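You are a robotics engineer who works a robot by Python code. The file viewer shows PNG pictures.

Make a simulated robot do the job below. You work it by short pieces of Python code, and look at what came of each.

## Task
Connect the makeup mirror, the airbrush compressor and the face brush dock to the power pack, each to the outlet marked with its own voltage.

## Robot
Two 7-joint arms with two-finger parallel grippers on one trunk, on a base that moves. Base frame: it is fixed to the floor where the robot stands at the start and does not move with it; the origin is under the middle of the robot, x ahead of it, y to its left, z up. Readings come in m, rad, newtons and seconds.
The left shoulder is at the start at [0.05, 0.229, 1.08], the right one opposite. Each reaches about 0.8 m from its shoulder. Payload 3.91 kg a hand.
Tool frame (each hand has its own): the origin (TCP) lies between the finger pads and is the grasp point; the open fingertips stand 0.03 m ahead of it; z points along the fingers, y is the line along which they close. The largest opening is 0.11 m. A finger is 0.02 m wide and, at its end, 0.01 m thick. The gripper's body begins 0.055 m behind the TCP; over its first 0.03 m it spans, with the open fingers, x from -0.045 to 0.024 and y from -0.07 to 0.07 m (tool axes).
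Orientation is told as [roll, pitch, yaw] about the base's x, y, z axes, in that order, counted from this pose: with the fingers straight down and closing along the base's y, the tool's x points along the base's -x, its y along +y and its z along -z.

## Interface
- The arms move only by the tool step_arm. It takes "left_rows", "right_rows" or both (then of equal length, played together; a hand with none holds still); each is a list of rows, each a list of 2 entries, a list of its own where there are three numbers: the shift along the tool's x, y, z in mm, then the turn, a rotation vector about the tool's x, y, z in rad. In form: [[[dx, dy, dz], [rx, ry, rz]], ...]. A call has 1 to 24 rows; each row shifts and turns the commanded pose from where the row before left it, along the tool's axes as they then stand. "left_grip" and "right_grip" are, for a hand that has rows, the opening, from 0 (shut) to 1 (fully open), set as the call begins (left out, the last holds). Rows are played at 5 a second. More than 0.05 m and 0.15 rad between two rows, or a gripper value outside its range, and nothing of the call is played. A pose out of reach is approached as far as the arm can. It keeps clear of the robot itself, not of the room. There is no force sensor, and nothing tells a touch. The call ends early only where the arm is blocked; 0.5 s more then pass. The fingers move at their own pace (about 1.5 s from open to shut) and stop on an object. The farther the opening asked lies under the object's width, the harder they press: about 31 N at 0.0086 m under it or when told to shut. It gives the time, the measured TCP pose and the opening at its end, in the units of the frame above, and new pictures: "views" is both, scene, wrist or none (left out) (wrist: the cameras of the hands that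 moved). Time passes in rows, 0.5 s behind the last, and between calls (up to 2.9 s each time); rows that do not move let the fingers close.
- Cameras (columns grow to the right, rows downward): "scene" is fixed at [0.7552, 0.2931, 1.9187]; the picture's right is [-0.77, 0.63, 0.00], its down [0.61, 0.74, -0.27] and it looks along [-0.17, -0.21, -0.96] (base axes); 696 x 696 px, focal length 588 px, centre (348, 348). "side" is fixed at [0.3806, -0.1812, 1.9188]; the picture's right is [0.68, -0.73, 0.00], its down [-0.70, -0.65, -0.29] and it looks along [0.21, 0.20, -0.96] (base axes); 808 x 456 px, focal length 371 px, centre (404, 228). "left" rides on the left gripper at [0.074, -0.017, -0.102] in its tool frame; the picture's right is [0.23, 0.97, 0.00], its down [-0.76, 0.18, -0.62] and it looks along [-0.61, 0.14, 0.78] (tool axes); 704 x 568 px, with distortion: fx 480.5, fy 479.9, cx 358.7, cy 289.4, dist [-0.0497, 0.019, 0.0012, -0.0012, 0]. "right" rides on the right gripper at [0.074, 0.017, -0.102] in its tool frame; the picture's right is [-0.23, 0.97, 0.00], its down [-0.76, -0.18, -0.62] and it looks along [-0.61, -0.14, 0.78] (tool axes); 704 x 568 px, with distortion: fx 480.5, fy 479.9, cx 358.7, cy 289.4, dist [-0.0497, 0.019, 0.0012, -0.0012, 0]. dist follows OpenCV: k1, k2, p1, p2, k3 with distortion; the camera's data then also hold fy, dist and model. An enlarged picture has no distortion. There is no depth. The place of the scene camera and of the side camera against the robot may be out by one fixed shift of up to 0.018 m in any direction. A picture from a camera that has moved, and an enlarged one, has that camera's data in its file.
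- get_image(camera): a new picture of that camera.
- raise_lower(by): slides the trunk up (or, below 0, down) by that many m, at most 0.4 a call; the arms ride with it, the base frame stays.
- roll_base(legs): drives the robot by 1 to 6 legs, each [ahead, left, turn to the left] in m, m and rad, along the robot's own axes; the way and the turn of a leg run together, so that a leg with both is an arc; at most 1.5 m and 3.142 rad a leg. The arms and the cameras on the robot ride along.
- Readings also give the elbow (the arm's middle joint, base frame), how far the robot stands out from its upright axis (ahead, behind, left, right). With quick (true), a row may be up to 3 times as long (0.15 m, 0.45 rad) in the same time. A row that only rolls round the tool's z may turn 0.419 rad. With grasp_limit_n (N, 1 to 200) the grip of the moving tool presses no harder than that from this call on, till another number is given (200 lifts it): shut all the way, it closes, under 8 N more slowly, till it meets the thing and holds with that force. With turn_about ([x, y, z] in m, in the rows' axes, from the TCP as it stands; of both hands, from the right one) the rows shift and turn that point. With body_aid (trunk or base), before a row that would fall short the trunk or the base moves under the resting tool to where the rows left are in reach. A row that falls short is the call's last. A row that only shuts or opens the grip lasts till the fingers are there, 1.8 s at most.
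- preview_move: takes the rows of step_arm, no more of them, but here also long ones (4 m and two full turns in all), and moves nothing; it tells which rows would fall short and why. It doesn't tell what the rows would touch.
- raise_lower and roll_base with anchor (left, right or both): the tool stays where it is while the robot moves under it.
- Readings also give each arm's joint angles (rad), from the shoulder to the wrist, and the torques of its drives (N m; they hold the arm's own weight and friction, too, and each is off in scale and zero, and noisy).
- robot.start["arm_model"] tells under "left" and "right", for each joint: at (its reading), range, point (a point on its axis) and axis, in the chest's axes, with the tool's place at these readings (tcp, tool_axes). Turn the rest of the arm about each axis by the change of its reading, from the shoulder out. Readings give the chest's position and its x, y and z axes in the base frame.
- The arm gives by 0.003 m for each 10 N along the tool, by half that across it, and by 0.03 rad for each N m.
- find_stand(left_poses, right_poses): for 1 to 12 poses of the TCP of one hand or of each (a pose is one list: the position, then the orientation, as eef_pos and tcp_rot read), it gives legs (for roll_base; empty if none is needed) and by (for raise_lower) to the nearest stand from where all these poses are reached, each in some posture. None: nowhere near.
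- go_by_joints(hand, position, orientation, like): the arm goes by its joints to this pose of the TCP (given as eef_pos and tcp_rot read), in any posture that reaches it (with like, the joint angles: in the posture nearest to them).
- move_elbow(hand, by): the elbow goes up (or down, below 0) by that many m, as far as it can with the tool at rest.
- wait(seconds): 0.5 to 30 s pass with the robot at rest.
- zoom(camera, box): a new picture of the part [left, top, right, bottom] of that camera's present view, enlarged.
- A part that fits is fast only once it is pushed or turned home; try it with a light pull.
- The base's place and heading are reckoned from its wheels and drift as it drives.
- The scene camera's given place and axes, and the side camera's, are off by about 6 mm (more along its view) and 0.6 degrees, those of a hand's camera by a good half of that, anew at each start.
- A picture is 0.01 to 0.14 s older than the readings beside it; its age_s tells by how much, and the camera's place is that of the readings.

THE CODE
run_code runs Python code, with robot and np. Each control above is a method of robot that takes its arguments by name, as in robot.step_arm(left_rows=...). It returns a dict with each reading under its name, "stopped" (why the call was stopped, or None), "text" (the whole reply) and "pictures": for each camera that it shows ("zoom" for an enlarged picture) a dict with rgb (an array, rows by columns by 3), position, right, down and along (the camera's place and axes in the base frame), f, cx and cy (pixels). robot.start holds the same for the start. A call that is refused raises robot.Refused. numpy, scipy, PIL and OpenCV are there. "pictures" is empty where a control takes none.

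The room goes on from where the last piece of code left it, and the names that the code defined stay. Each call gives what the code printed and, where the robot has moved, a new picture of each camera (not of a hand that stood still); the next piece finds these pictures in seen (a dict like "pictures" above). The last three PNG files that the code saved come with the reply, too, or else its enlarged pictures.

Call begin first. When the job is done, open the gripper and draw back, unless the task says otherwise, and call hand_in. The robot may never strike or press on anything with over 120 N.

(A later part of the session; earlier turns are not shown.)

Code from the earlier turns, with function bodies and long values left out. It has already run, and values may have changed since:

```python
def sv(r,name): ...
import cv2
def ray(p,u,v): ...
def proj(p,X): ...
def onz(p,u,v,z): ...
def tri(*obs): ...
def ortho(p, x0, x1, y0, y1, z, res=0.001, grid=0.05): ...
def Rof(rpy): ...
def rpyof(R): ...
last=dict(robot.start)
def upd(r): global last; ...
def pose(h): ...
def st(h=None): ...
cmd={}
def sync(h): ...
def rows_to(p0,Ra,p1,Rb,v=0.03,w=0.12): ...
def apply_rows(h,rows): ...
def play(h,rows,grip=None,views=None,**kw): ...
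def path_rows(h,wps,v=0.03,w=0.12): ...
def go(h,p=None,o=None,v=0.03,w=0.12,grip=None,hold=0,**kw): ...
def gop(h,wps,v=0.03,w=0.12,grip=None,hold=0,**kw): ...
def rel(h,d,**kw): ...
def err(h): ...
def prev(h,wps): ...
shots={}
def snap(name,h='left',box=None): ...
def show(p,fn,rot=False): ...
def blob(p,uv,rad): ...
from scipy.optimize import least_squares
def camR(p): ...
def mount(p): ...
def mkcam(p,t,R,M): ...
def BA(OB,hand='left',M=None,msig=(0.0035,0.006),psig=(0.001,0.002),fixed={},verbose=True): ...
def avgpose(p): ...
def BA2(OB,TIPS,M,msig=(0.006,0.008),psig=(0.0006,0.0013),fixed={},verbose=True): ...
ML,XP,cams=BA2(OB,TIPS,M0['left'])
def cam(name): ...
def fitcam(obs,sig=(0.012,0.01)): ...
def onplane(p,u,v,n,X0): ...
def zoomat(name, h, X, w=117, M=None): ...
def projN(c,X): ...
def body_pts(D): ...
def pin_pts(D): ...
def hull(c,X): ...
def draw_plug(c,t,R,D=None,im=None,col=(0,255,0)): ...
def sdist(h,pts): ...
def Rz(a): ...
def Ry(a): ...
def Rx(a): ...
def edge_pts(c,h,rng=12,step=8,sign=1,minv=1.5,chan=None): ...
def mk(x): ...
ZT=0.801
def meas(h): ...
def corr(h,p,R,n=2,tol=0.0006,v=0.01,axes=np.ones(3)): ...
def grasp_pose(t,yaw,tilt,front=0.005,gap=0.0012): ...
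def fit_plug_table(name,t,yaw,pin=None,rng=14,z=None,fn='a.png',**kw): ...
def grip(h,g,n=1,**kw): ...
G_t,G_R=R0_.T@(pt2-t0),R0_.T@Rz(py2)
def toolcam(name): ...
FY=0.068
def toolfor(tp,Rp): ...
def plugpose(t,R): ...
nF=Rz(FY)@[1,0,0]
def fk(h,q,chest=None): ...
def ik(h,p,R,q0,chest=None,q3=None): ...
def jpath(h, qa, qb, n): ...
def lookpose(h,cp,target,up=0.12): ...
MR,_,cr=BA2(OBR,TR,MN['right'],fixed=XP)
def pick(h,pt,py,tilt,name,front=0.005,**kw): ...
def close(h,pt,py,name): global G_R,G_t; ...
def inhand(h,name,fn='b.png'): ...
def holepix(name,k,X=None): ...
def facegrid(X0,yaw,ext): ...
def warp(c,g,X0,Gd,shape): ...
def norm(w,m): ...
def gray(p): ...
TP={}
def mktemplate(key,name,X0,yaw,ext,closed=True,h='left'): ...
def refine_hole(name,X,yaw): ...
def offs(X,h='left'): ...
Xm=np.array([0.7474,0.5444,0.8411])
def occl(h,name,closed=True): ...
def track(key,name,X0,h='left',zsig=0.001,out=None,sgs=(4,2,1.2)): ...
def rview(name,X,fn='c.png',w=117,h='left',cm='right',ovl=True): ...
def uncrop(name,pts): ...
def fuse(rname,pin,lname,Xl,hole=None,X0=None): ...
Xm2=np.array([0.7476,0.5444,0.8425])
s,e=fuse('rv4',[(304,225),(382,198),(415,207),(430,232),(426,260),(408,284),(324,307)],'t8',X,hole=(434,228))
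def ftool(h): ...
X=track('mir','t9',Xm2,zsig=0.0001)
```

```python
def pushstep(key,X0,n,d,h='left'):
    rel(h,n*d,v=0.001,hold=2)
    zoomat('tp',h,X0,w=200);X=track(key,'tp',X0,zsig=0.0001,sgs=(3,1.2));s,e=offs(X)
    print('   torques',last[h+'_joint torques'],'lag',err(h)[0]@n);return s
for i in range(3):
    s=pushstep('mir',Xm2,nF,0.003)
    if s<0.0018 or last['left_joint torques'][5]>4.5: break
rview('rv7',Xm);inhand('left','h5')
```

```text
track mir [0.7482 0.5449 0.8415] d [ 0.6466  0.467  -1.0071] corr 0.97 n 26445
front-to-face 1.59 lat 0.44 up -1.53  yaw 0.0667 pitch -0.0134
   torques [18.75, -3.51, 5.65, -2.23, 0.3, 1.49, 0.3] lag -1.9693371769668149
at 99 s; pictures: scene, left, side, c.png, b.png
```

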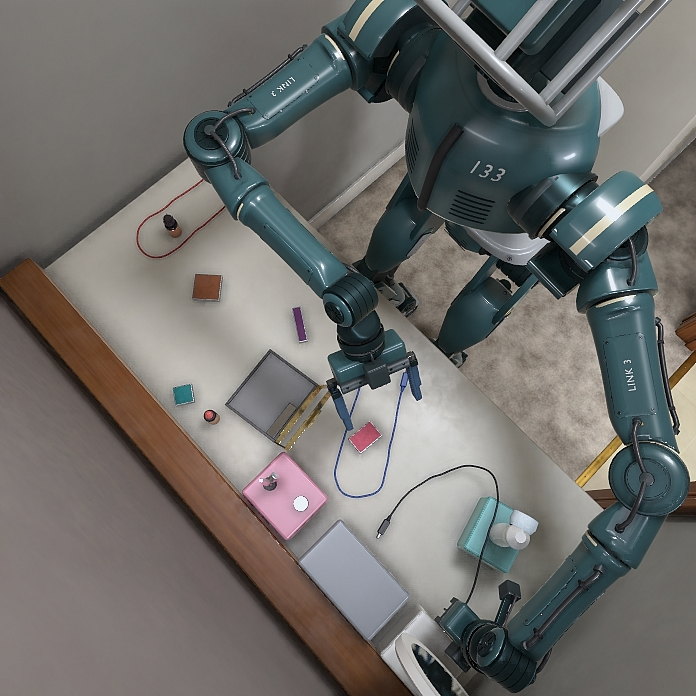

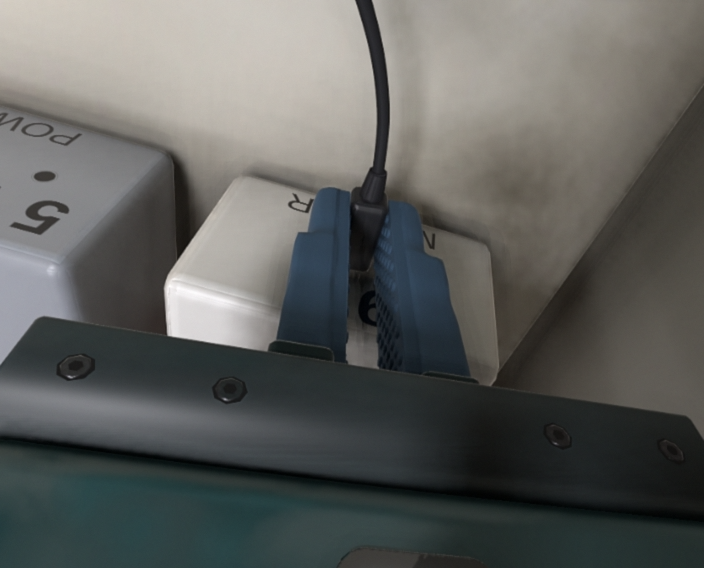

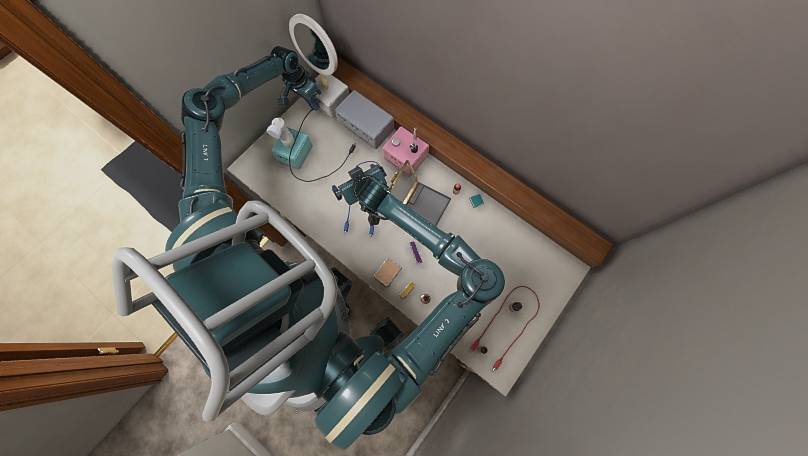

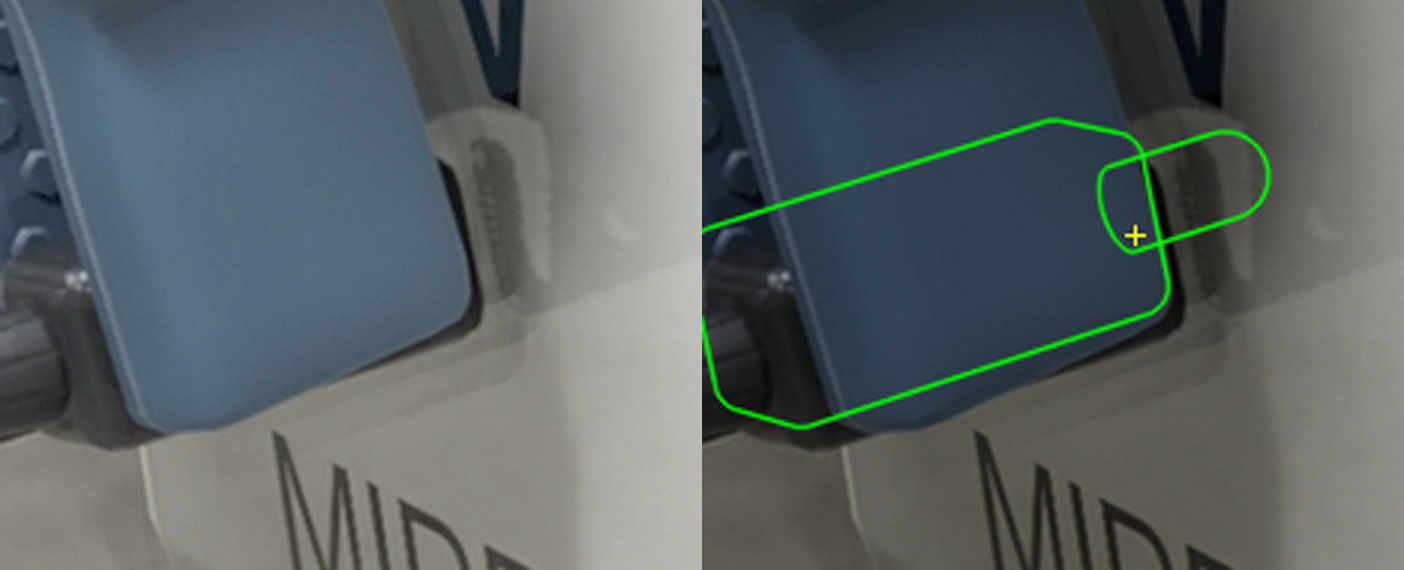

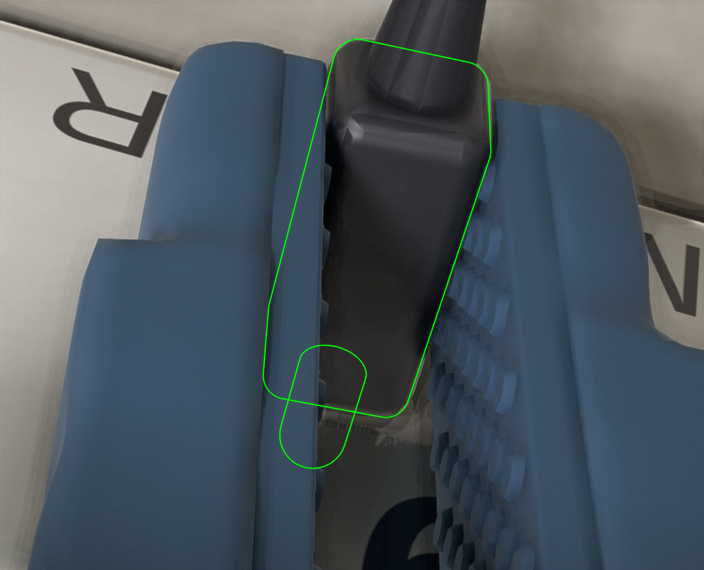

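```python
s=pushstep('mir',Xm2,nF,0.0025)
s=pushstep('mir',Xm2,nF,-0.004)
s=pushstep('mir',Xm2,nF,-0.002)
```

```text
track mir [0.7481 0.5444 0.841 ] d [ 0.5079  0.0219 -1.5437] corr 0.97 n 26471
front-to-face 1.15 lat 0.43 up -1.57  yaw 0.0661 pitch -0.0166
   torques [20.29, -4.23, 6.9, -2.89, 0.38, 1.98, 0.31] lag -3.3990584398507497
track mir [0.7481 0.5442 0.8406] d [ 0.4707 -0.1602 -1.9142] corr 0.97 n 26448
front-to-face 1.19 lat 0.42 up -1.58  yaw 0.0661 pitch -0.0080
   torques [18.1, -2.58, 5.35, -2.15, 0.13, 0.71, 0.32] lag 0.40140378199856946
track mir [0.7488 0.5446 0.8409] d [ 1.2321  0.2025 -1.5506] corr 0.97 n 26525
front-to-face 1.12 lat 0.44 up -1.50  yaw 0.0679 pitch -0.0037
   torques [16.11, -1.86, 4.0, -1.74, 0.03, 0.12, 0.34] lag 2.2948401322450853
at 103 s; pictures: scene, side, 246_zoom.png, 250_zoom.png, 254_zoom.png
```

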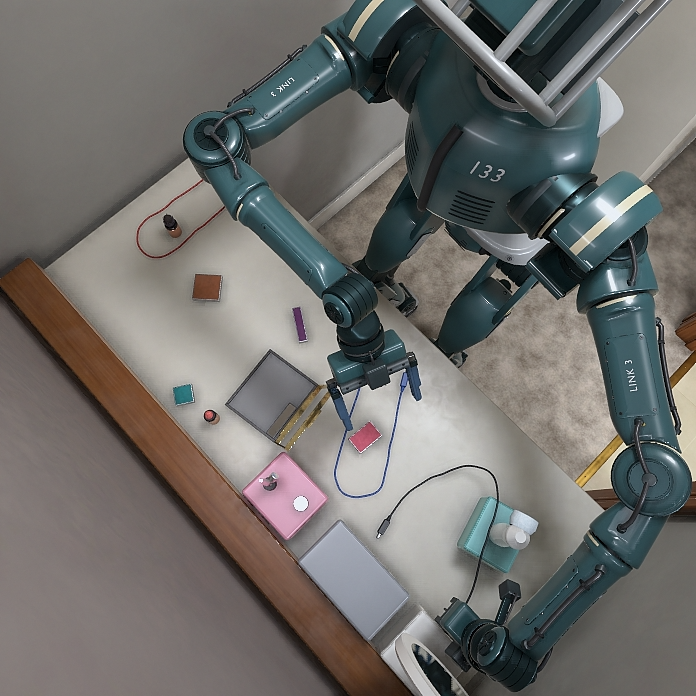

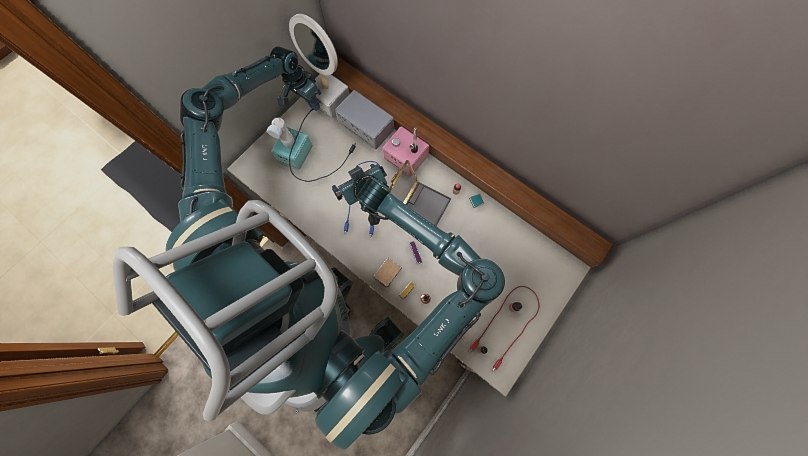

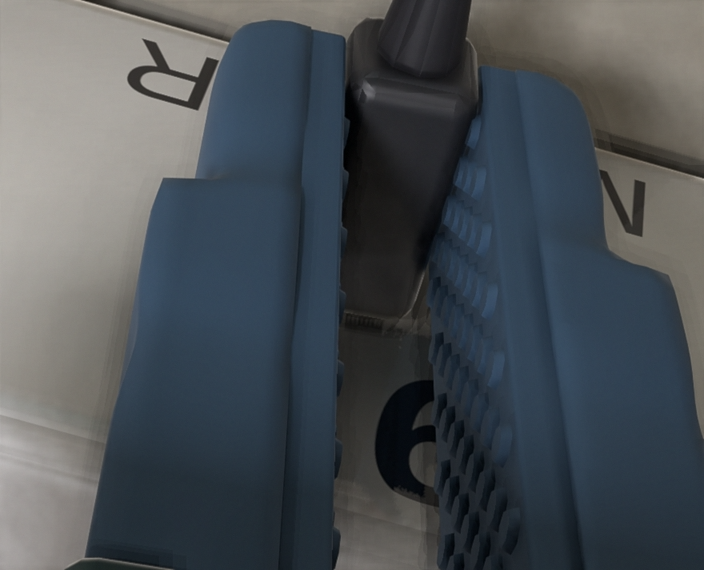

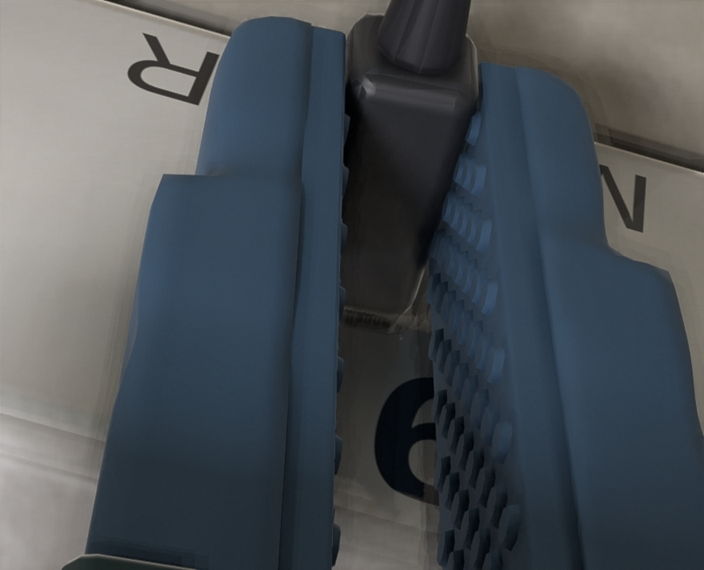

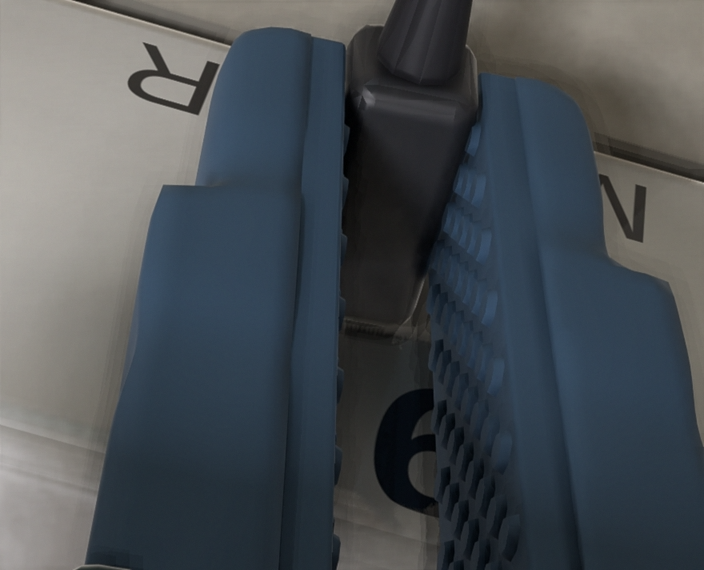

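```python
s=pushstep('mir',Xm2,nF,-0.0015)
s=pushstep('mir',Xm2,nF,0.002)
grip('left',0.27,n=2);print(last['left_opening'])
zoomat('tp','left',Xm2,w=200);show(shots['tp'],'a.png')
up=-cmd['left'][1][:,2]
rel('left',up*0.03,v=0.006);rel('left',[-0.006,0,0.055],v=0.012,hold=1);st('left')
show(zoomat('c1','right',Xm-0.015*nF,w=117),'b.png',rot=True)
show(zoomat('c1l','left',Xm-0.015*nF,w=117),'c.png',rot=True)
```

```text
track mir [0.7483 0.5443 0.84  ] d [ 0.7095 -0.0841 -2.4786] corr 0.97 n 26473
front-to-face 1.14 lat 0.45 up -1.53  yaw 0.0679 pitch -0.0019
   torques [16.15, -1.82, 4.0, -1.22, 0.25, -0.39, 0.27] lag 3.6950712431698154
track mir [0.7487 0.5444 0.8411] d [ 1.1422 -0.0478 -1.4188] corr 0.97 n 26352
front-to-face 1.10 lat 0.46 up -1.49  yaw 0.0679 pitch -0.0057
   torques [18.18, -2.16, 4.8, -1.08, 0.32, 0.25, 0.29] lag 1.7948401322451406
0.0298
left [0.7204, 0.5505, 0.9522] [-0.139, -0.104, 0.085] op 0.0298 elb [0.4095, 0.5212, 1.2033] q [1.766, 1.134, -2.066, 1.049, 1.957, -1.244, -0.089]
base [0.2153, 0.023, -0.004] chest [0.211, 0.0168, 1.1863] out [0.545, 0.295, 0.607, 0.295] t 108.2
at 108 s; pictures: scene, left, side, a.png, b.png, c.png
```

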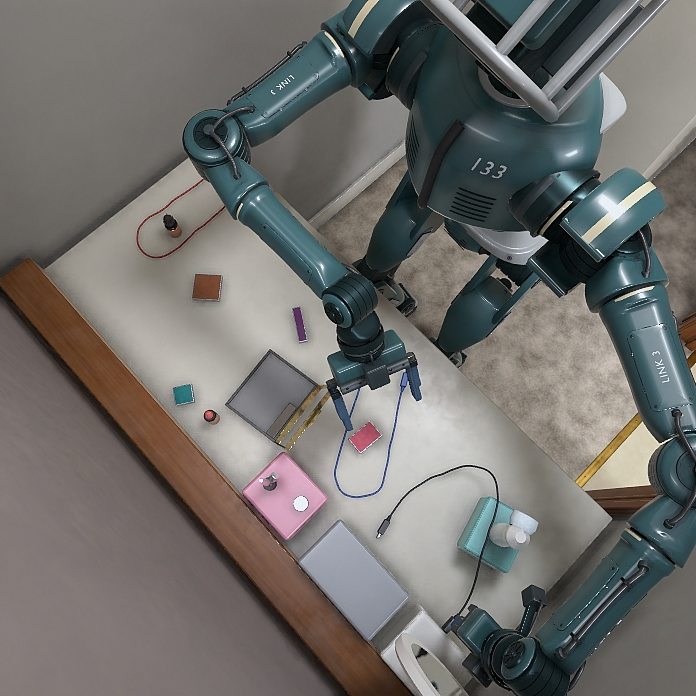

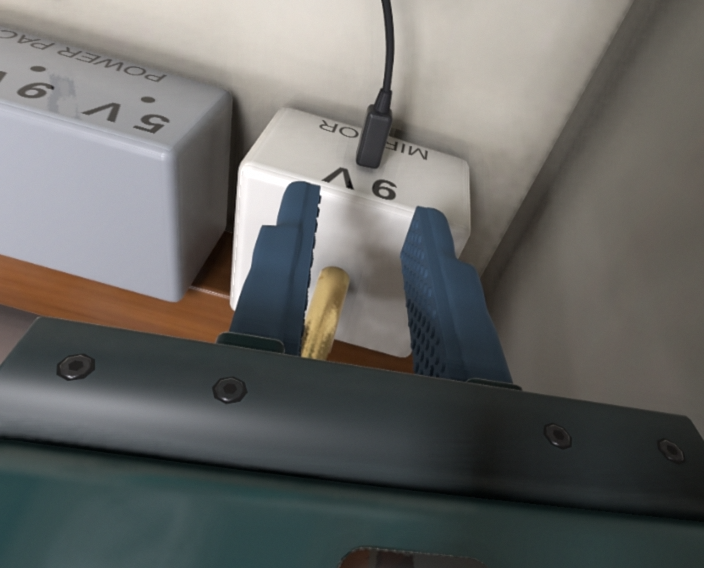

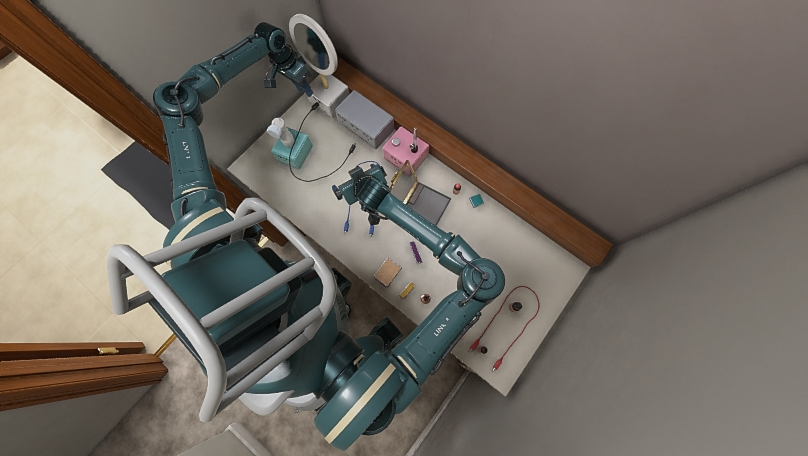

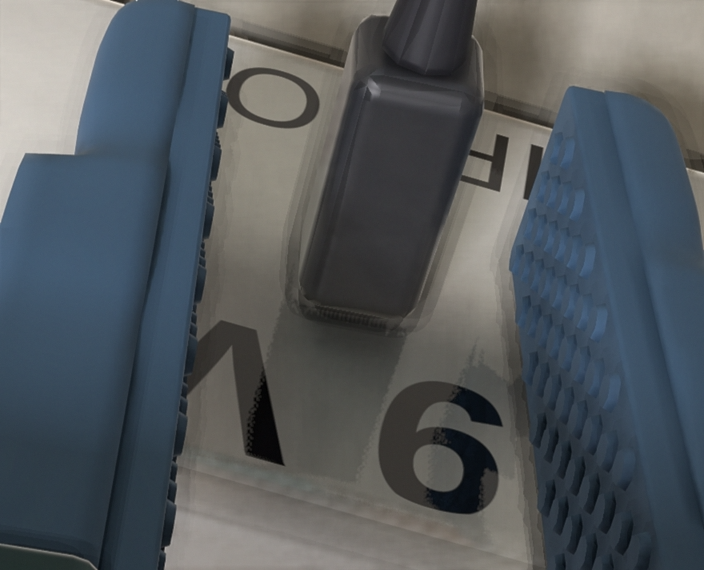

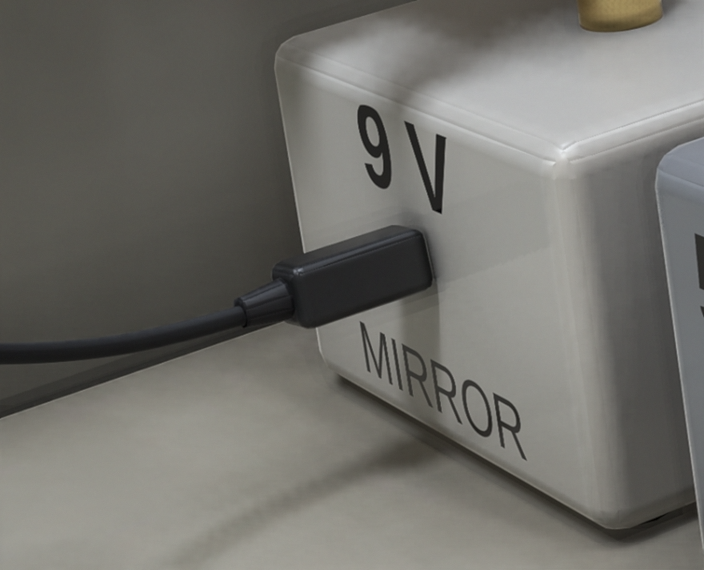

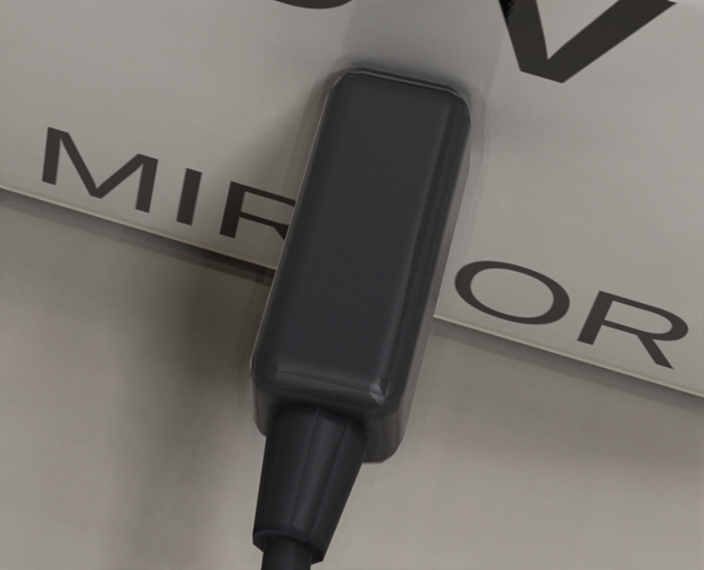

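```python
gop('left',[([0.712,0.49,0.955],[-0.1,-0.105,0.09]),([0.695,0.40,0.955],[0,-0.2,0.15])],v=0.015,grip=0.33)
go('left',[0.675,0.375,0.93],[0,-0.3,0.068],v=0.015,hold=1);st('left')
zoomat('tpk','left',XP['p9'],w=330);show(shots['tpk'],'a.png')
print([holepix('tpk',k) for k in('p12','p9','p5')])
VP=lookpose('right',np.array([0.625,0.06,1.04]),XP['p9']);print(VP[0],rpyof(VP[1]));prev('right',[VP])
```

```text
left [0.6764, 0.3746, 0.9314] [0.002, -0.295, 0.068] op 0.036 elb [0.3856, 0.5308, 1.2071] q [1.887, 1.215, -2.18, 1.902, 1.344, -1.031, 0.827]
base [0.2153, 0.023, -0.004] chest [0.2106, 0.0173, 1.1815] out [0.491, 0.295, 0.582, 0.295] t 112.1
[(array([130.4634, 244.9531]), array([126.0558, 245.6603])), (array([354.2709, 288.8591]), array([350.0036, 289.3708])), (array([564.7377, 330.0594]), None)]
[0.6684 0.1642 0.9838] [ 0.     -0.5046  1.3183]
right hand would fall short: row 1 (row 1: joint 7 at its end (1 is at the shoulder); short by 0.009 m and 0.017 rad; another posture of the arm reaches the last pose; with body_aid the robot looks for a place from which the rows are in reach)
at 112 s; pictures: scene, left, side, a.png
```

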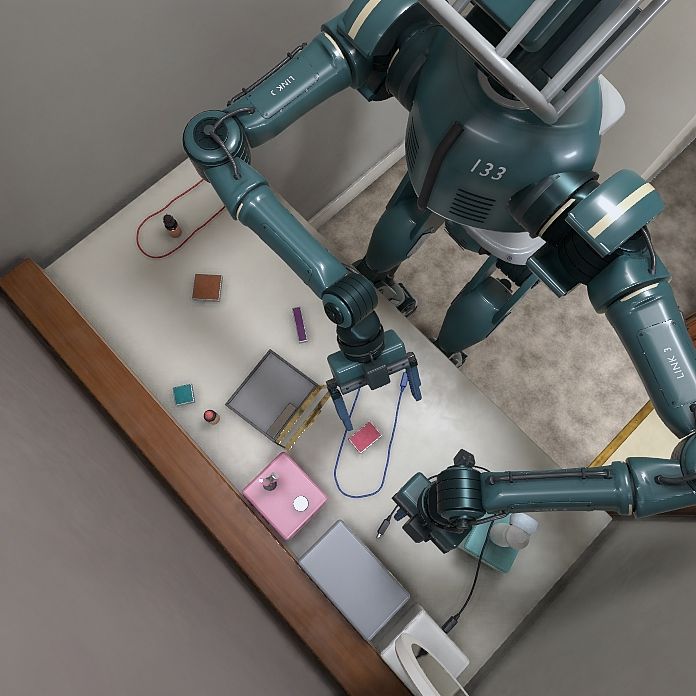

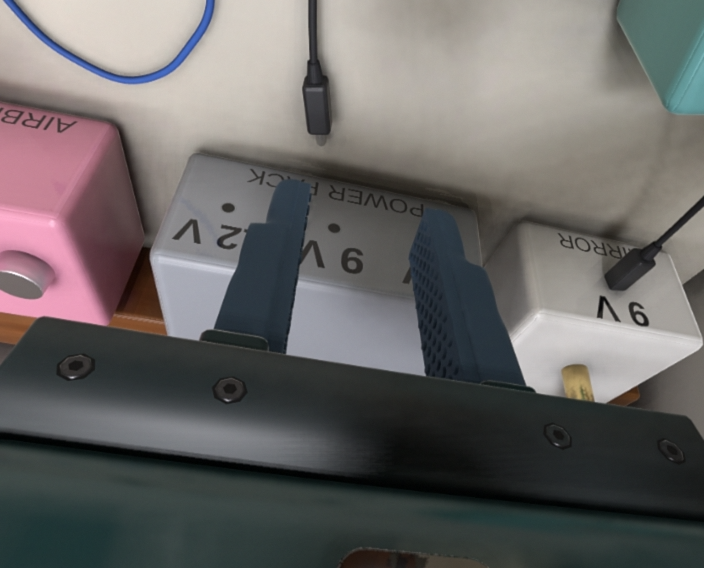

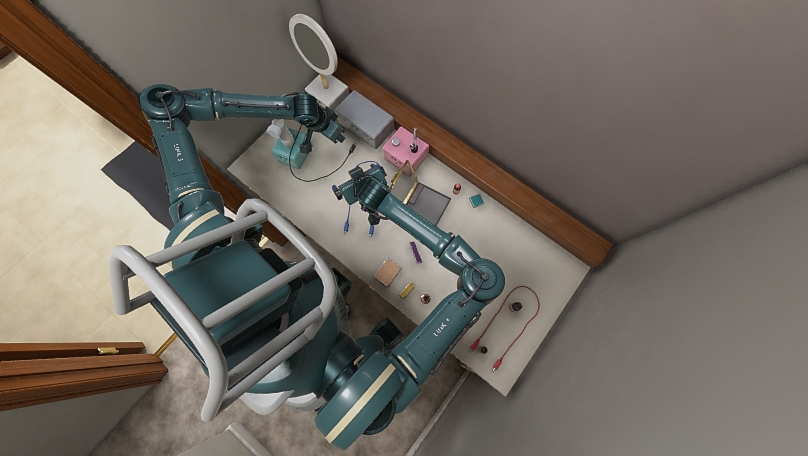

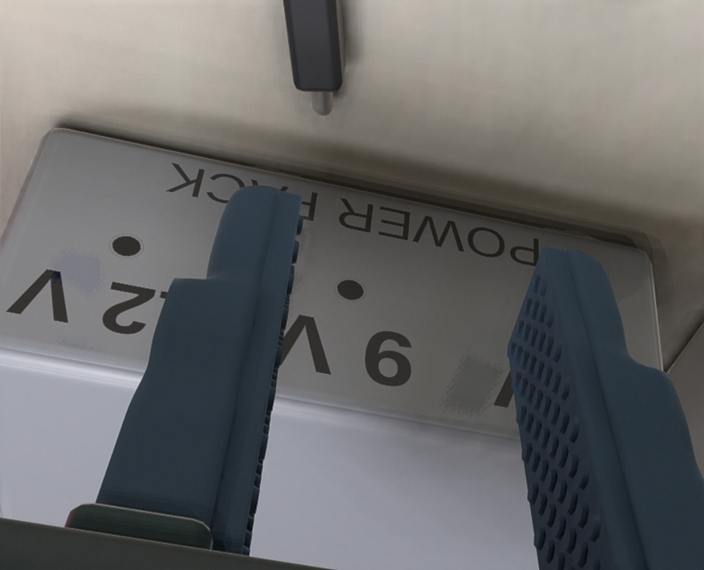

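```python
go('left',[0.675,0.361,0.93],[0,-0.3,0.068],v=0.015,hold=3,grip=1.0)
zoomat('tpk','left',XP['p9'],w=330);show(shots['tpk'],'a.png')
c=cam('tpk');hb={k:holepix('tpk',k)[1] for k in('p12','p9','p5')};print(hb)
ey=Rz(FY)@[0,1,0]
r_=least_squares(lambda X:np.concatenate([proj(c,X+ey*d)-hb[k] for k,d in(('p12',-0.055),('p9',0),('p5',0.055))]),XP['p9'],x_scale=0.001);print(r_.x,r_.fun,XP['p9'])
XN={k:r_.x+ey*d for k,d in(('p12',-0.055),('p9',0),('p5',0.055))}
ims=[]
for k,ext in(('p5',(-0.026,0.06,-0.034,0.026)),('p9',(-0.06,0.06,-0.034,0.026)),('p12',(-0.06,0.024,-0.034,0.026))):
    ims.append(mktemplate(k,'tpk',XN[k],FY,ext,closed=False))
show((255-np.clip(np.hstack(ims)*400,0,255)).astype(np.uint8),'b.png')
R=Rof([0,-0.55,1.12]);VP=(np.array([0.62,0.06,1.045])-R@MR[0],R);print(VP[0]);prev('right',[VP])
```

```text
{'p12': array([131.1973, 248.0983]), 'p9': array([351.2698, 290.9656]), 'p5': array([557.9875, 331.0973])}
[0.7592 0.3798 0.8419] [-0.0219  0.0404  0.0377 -0.0398 -0.0155 -0.002 ] [0.7587 0.3798 0.8413]
[0.6842 0.1558 0.9939]
every row is in reach
at 113 s; pictures: scene, left, side, a.png, b.png
```

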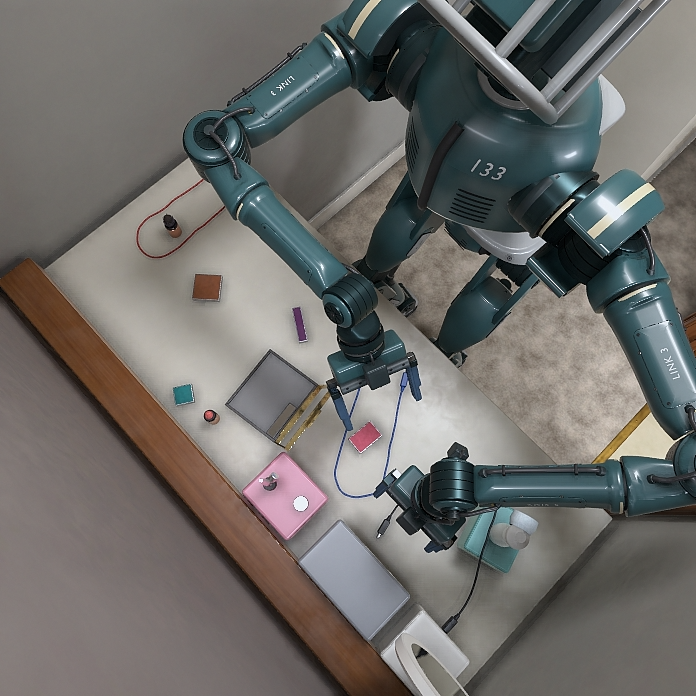

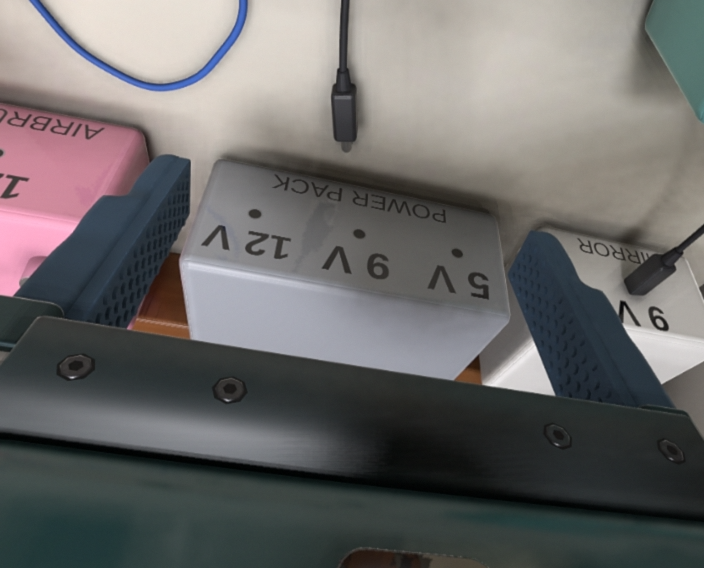

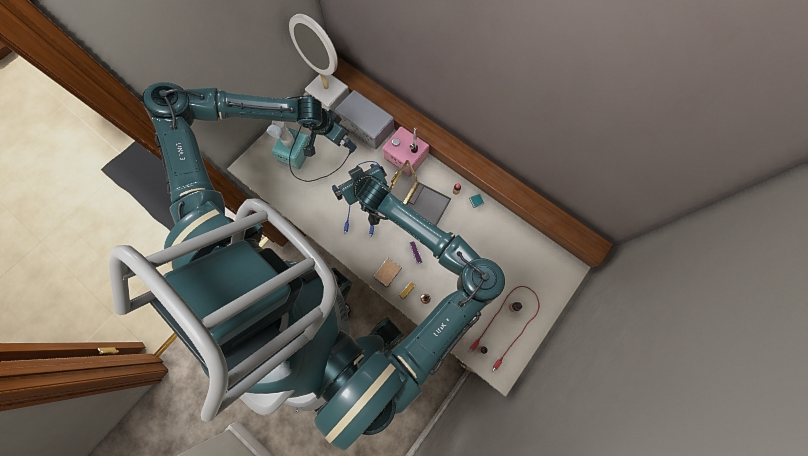

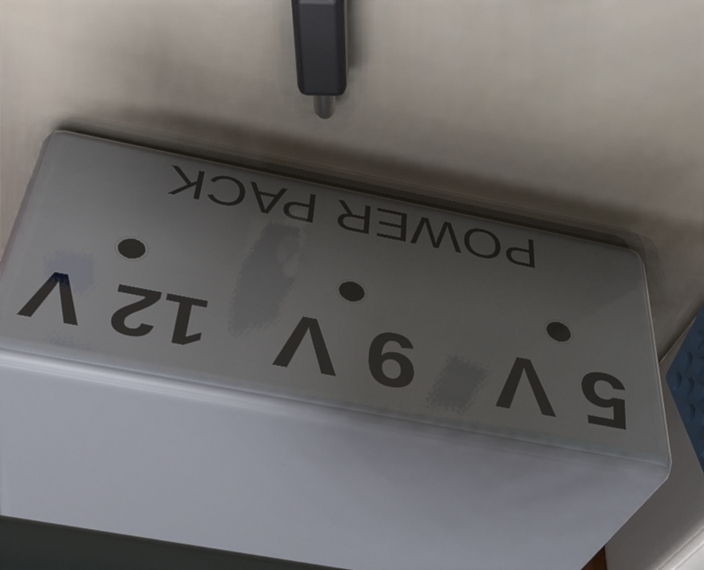

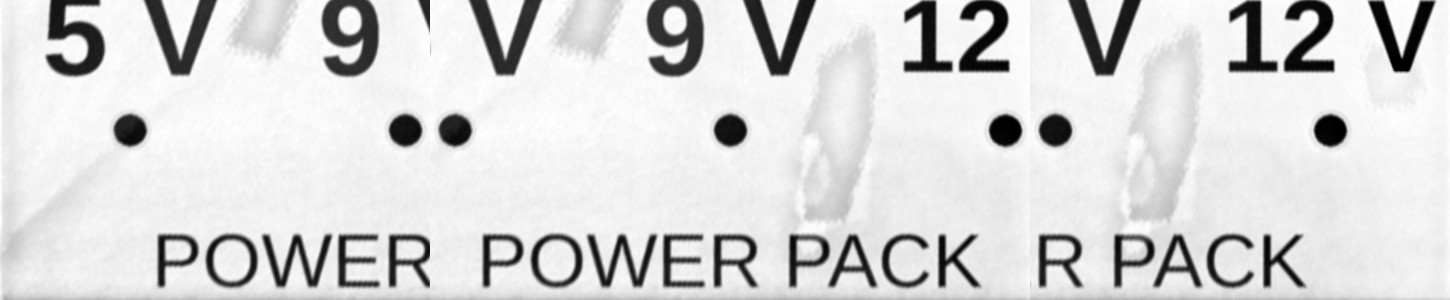

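```python
def norm(w,m):
    m=m.astype(np.float32);bg=cv2.morphologyEx(w*m,cv2.MORPH_DILATE,np.ones((25,25)))
    bg=cv2.GaussianBlur(bg*m,(0,0),8)/np.maximum(cv2.GaussianBlur(m,(0,0),8),1e-3)
    return np.clip(1-w/np.maximum(bg,1)-0.1,0,1)*m
for k,ext in(('p5',(-0.026,0.06,-0.034,0.026)),('p9',(-0.06,0.06,-0.034,0.026)),('p12',(-0.06,0.024,-0.034,0.026))):
    mktemplate(k,'tpk',XN[k],FY,ext,closed=False)
    T=TP[k]['T'];keep=cv2.dilate((T>0.3).astype(np.uint8),np.ones((7,7)));TP[k]['T']=T*keep
def plug_guess(name,tip,rear):
    c=cam(name);a=onz(c,*tip,ZT+0.0057);b=onz(c,*rear,ZT+0.0114);d=a-b;yaw=np.arctan2(d[1],d[0]);return a-Rz(yaw)@[0.0105,0,0],yaw
pt,py=plug_guess('tpk_full',(347,152),(343,90));print(pt,py)
go('right',VP[0]+[0,0,0.02],VP[1],v=0.02);go('right',*VP)
gp,gR=grasp_pose(pt,py,0.2,front=0.007)
go('left',gp+[0,0,0.085],gR,grip=0.33,hold=3);go('left',gp+[0,0,0.02],gR,v=0.015,hold=1)
zoomat('g','left',pt-Rz(py)@[0.008,0,0],w=200)
pt,py=fit_plug_table('g',pt,py,rng=25);st()
```

```text
[0.7275 0.3614 0.8067] 0.3031095636514468
plug [0.7273 0.3607 0.8067] 0.31175676278345077 84
left [0.7066, 0.3574, 0.8541] [0.003, -0.196, 0.303] op 0.0366 elb [0.4555, 0.4922, 1.186] q [1.651, 0.969, -2.145, 1.644, 1.382, -0.96, 1.073]
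right [0.6843, 0.1563, 0.9936] [-0.003, -0.55, 1.119] op 0.11 elb [0.5688, -0.2263, 1.1732] q [1.539, 0.103, -1.614, 1.504, -1.772, 0.997, -2.81]
base [0.2154, 0.023, -0.004] chest [0.2107, 0.0173, 1.1815] out [0.542, 0.295, 0.546, 0.295] t 117.9
at 118 s; pictures: scene, right, left, side, a.png
```

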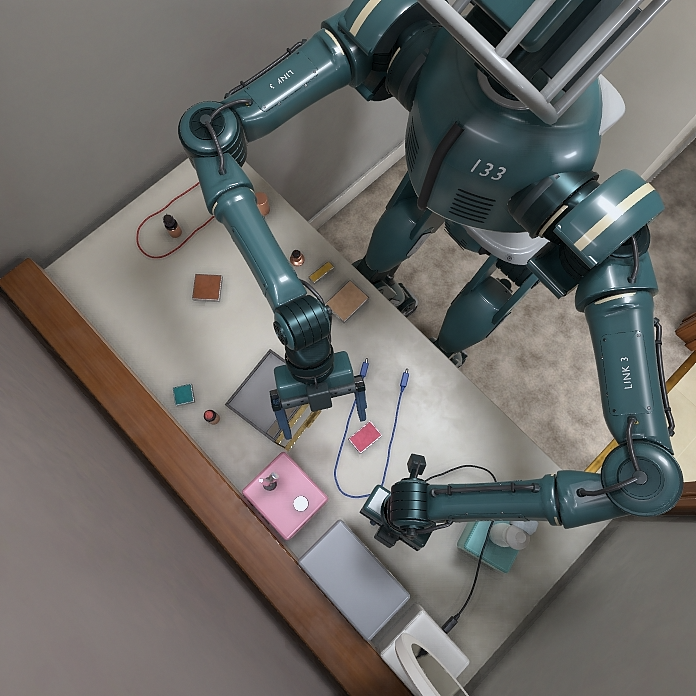

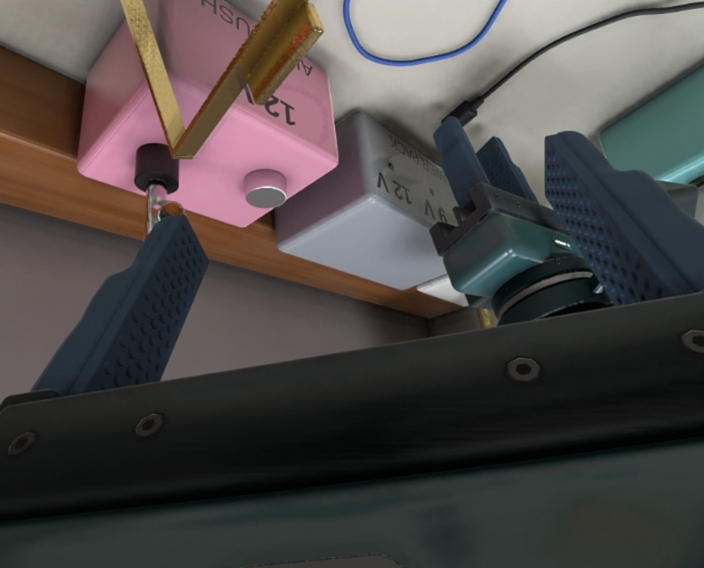

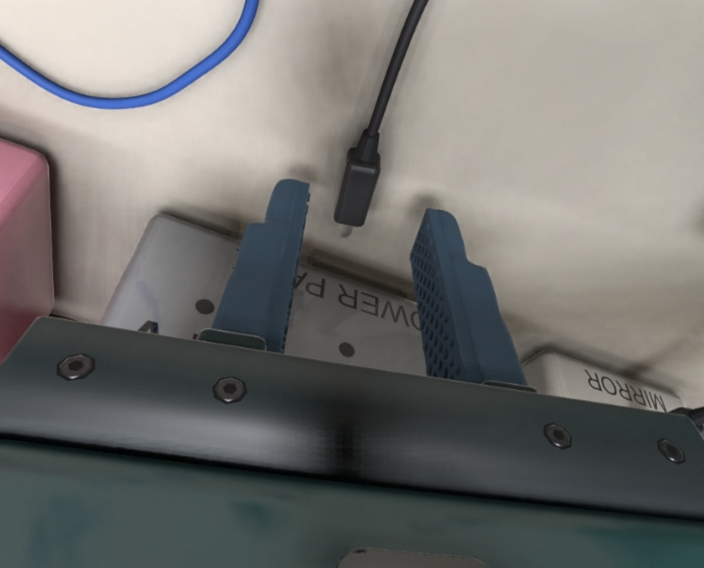

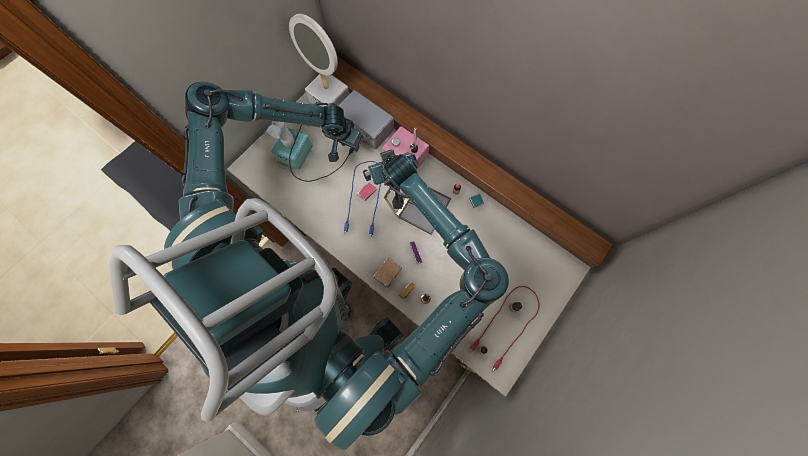

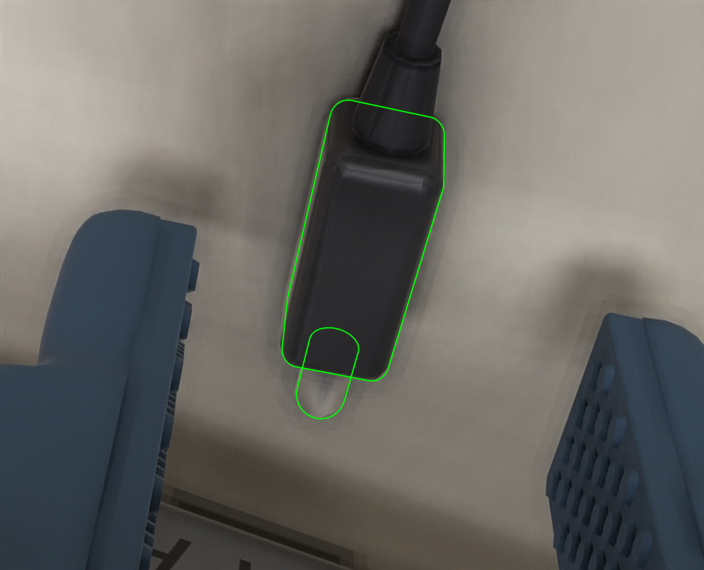

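```python
pt,py=pick('left',pt,py,0.2,'g',front=0.007)
close('left',pt,py,'h')
Rp=Rz(FY);key='p9';X0=XN['p9']+[0,0,-0.0004]
p,R=toolfor(X0-0.016*nF,Rp)
go('left',*toolfor(X0-0.022*nF,Rp),v=0.008);go('left',p,R,v=0.003,hold=1);corr('left',p,R,n=1);st('left')
def look(key,X0,h='left',w=330,**kw):
    zoomat('tp',h,X0,w=w);X=track(key,'tp',X0,out='a.png',**kw);offs(X);return X
X=look(key,X0);rview('rv',X)
```

```text
corr [ 0.2372  1.743  -0.6001] [ 4.7362  2.7206 -0.1821]
 final [-0.8945 -0.5971 -0.2078] [-0.9889 -3.9075  1.7011]
at grasp err [ 0.1486 -0.6121 -0.517 ]
plug [0.7269 0.3594 0.8067] 0.3102670356729442 79
opening 0.0108
G [-0.0164 -0.0005  0.0302] [ 0.0025  0.1973 -0.0006]
 corr [ 0.0267 -0.1637  0.7737] [-0.0784 -3.3341 -4.7691]
 final [-1.2983 -0.6407 -0.6341] [-0.0159 -2.6791  4.3582]
left [0.7228, 0.3785, 0.8686] [0.003, -0.195, 0.063] op 0.0108 elb [0.446, 0.4981, 1.1867] q [1.639, 1.004, -2.094, 1.562, 1.477, -0.951, 0.681]
base [0.2153, 0.023, -0.004] chest [0.2116, 0.018, 1.1868] out [0.543, 0.295, 0.55, 0.295] t 124.6
track p9 [0.7591 0.3796 0.8414] d [-0.0769 -0.1802 -0.0626] corr 0.97 n 83403
front-to-face 14.65 lat -0.57 up -0.60  yaw 0.0636 pitch -0.0027
at 125 s; pictures: scene, left, side, b.png, a.png, c.png
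```

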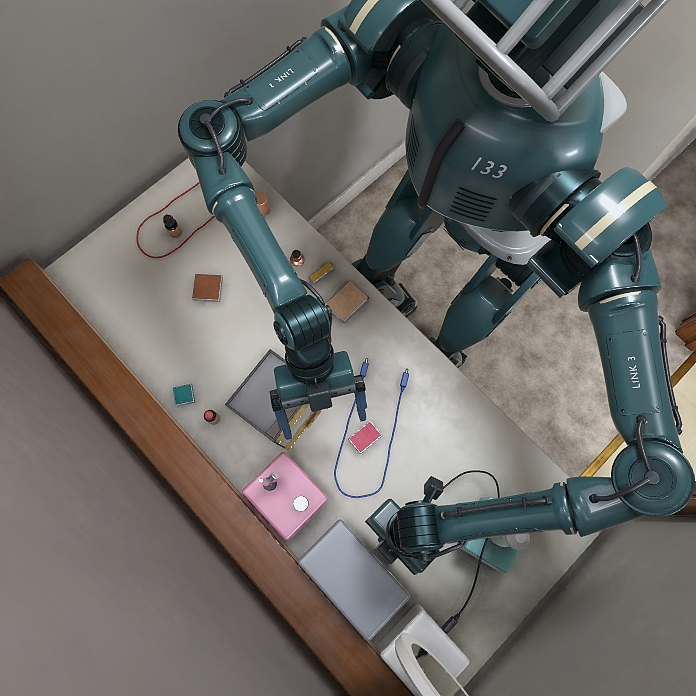

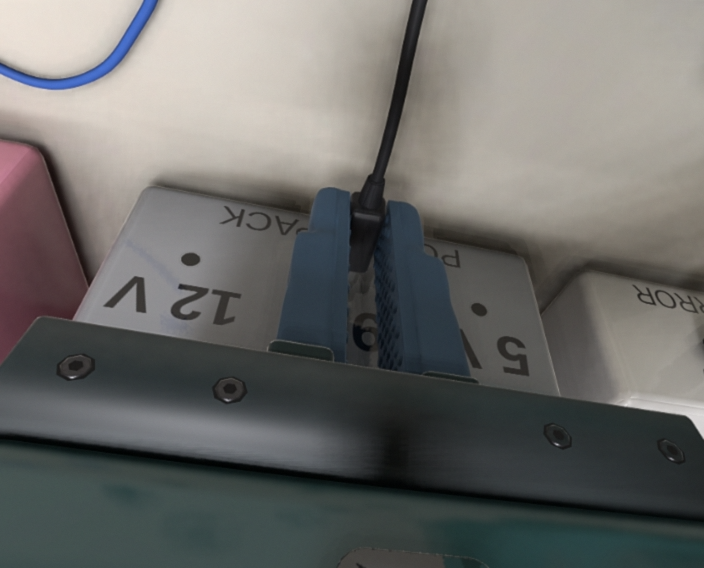

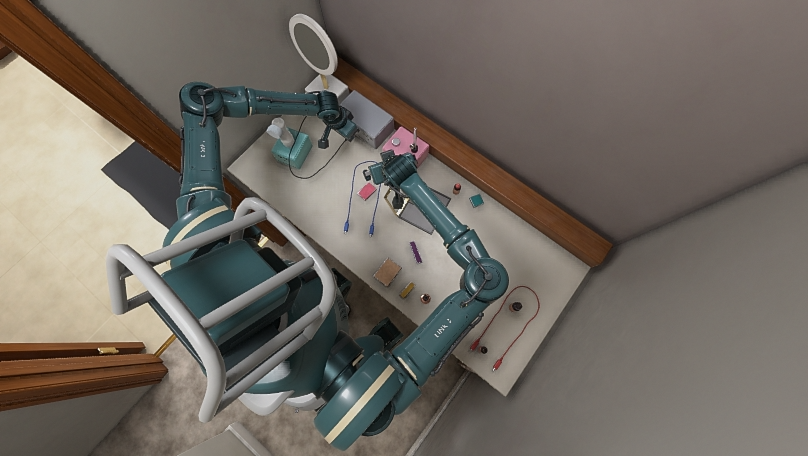

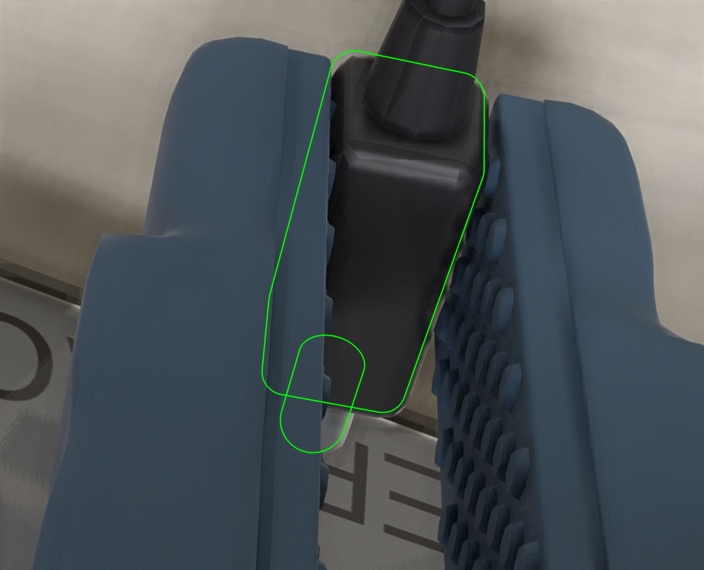

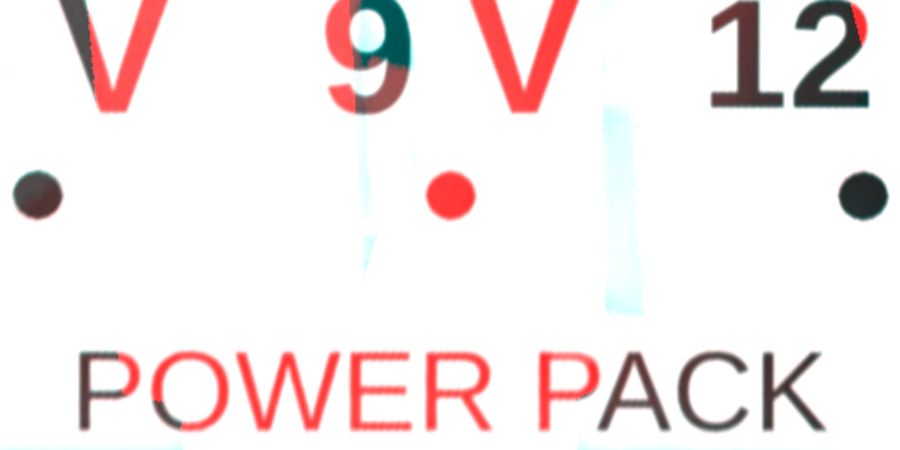

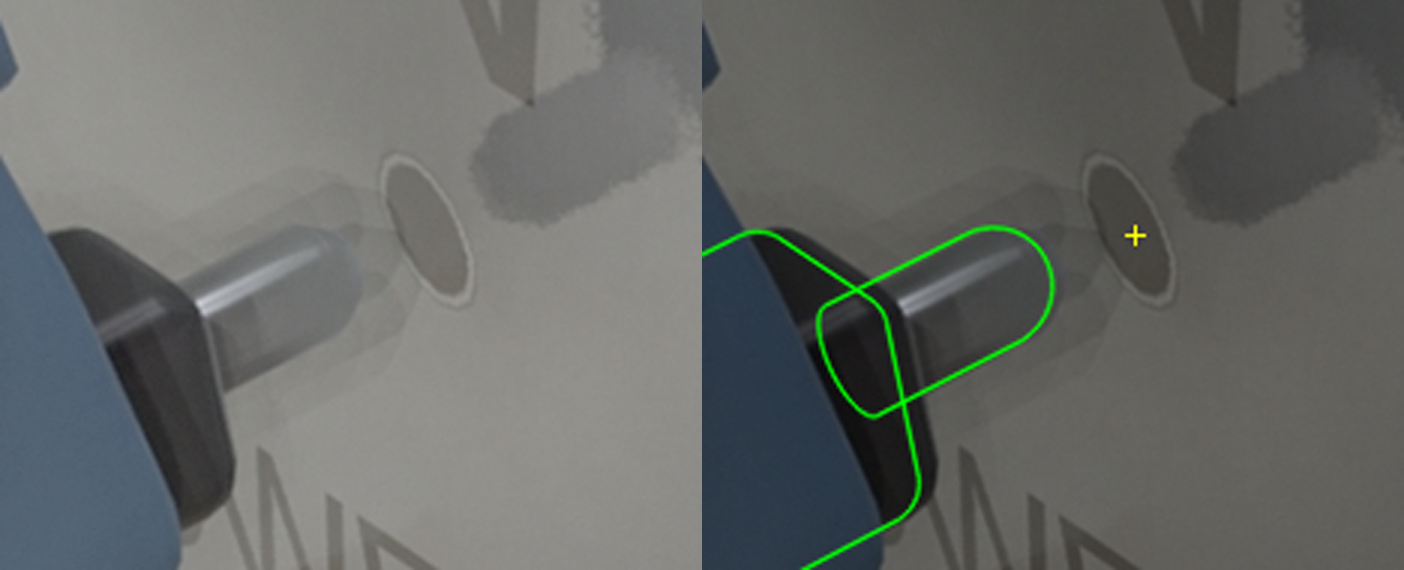

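```python
def adjG(name,du,dv):
    global G_t
    c=toolcam(name);P=G_t+G_R@[-0.005,0,0.003];u=proj(c,P)
    x=least_squares(lambda x:proj(c,P+G_R@[x[0],x[1],0])-u-[du,dv],[0.,0.],x_scale=0.001).x
    G_t=G_t+G_R@[x[0],x[1],0];print('adj',x*1000)
adjG('h',1.5,4.5);shots['rv']['plug']=plugpose(*meas('left'))
s,e=fuse('rv',[(175,278),(286,226),(330,228),(358,262),(357,298),(335,332),(225,391)],'tp',X,hole=(427,230))
rel('left',e+nF*(s-0.0118),v=0.001,hold=2)
X=look(key,X0);rview('rv',X)
```

```text
adj [0.4572 0.2186]
pin shift [-1.6905 -0.3362] res mm [ 0.0151 -0.0512 -0.0001  0.0566] X [0.7586 0.3795 0.842 ]
front-to-face 13.64 lat -0.86 up -0.05  yaw 0.0636 pitch -0.0027
track p9 [0.7594 0.3796 0.8417] d [ 0.169  -0.2017  0.2101] corr 0.96 n 85038
front-to-face 12.43 lat -0.58 up -1.90  yaw 0.0654 pitch -0.0011
at 126 s; pictures: scene, side, a.png, c.png
```

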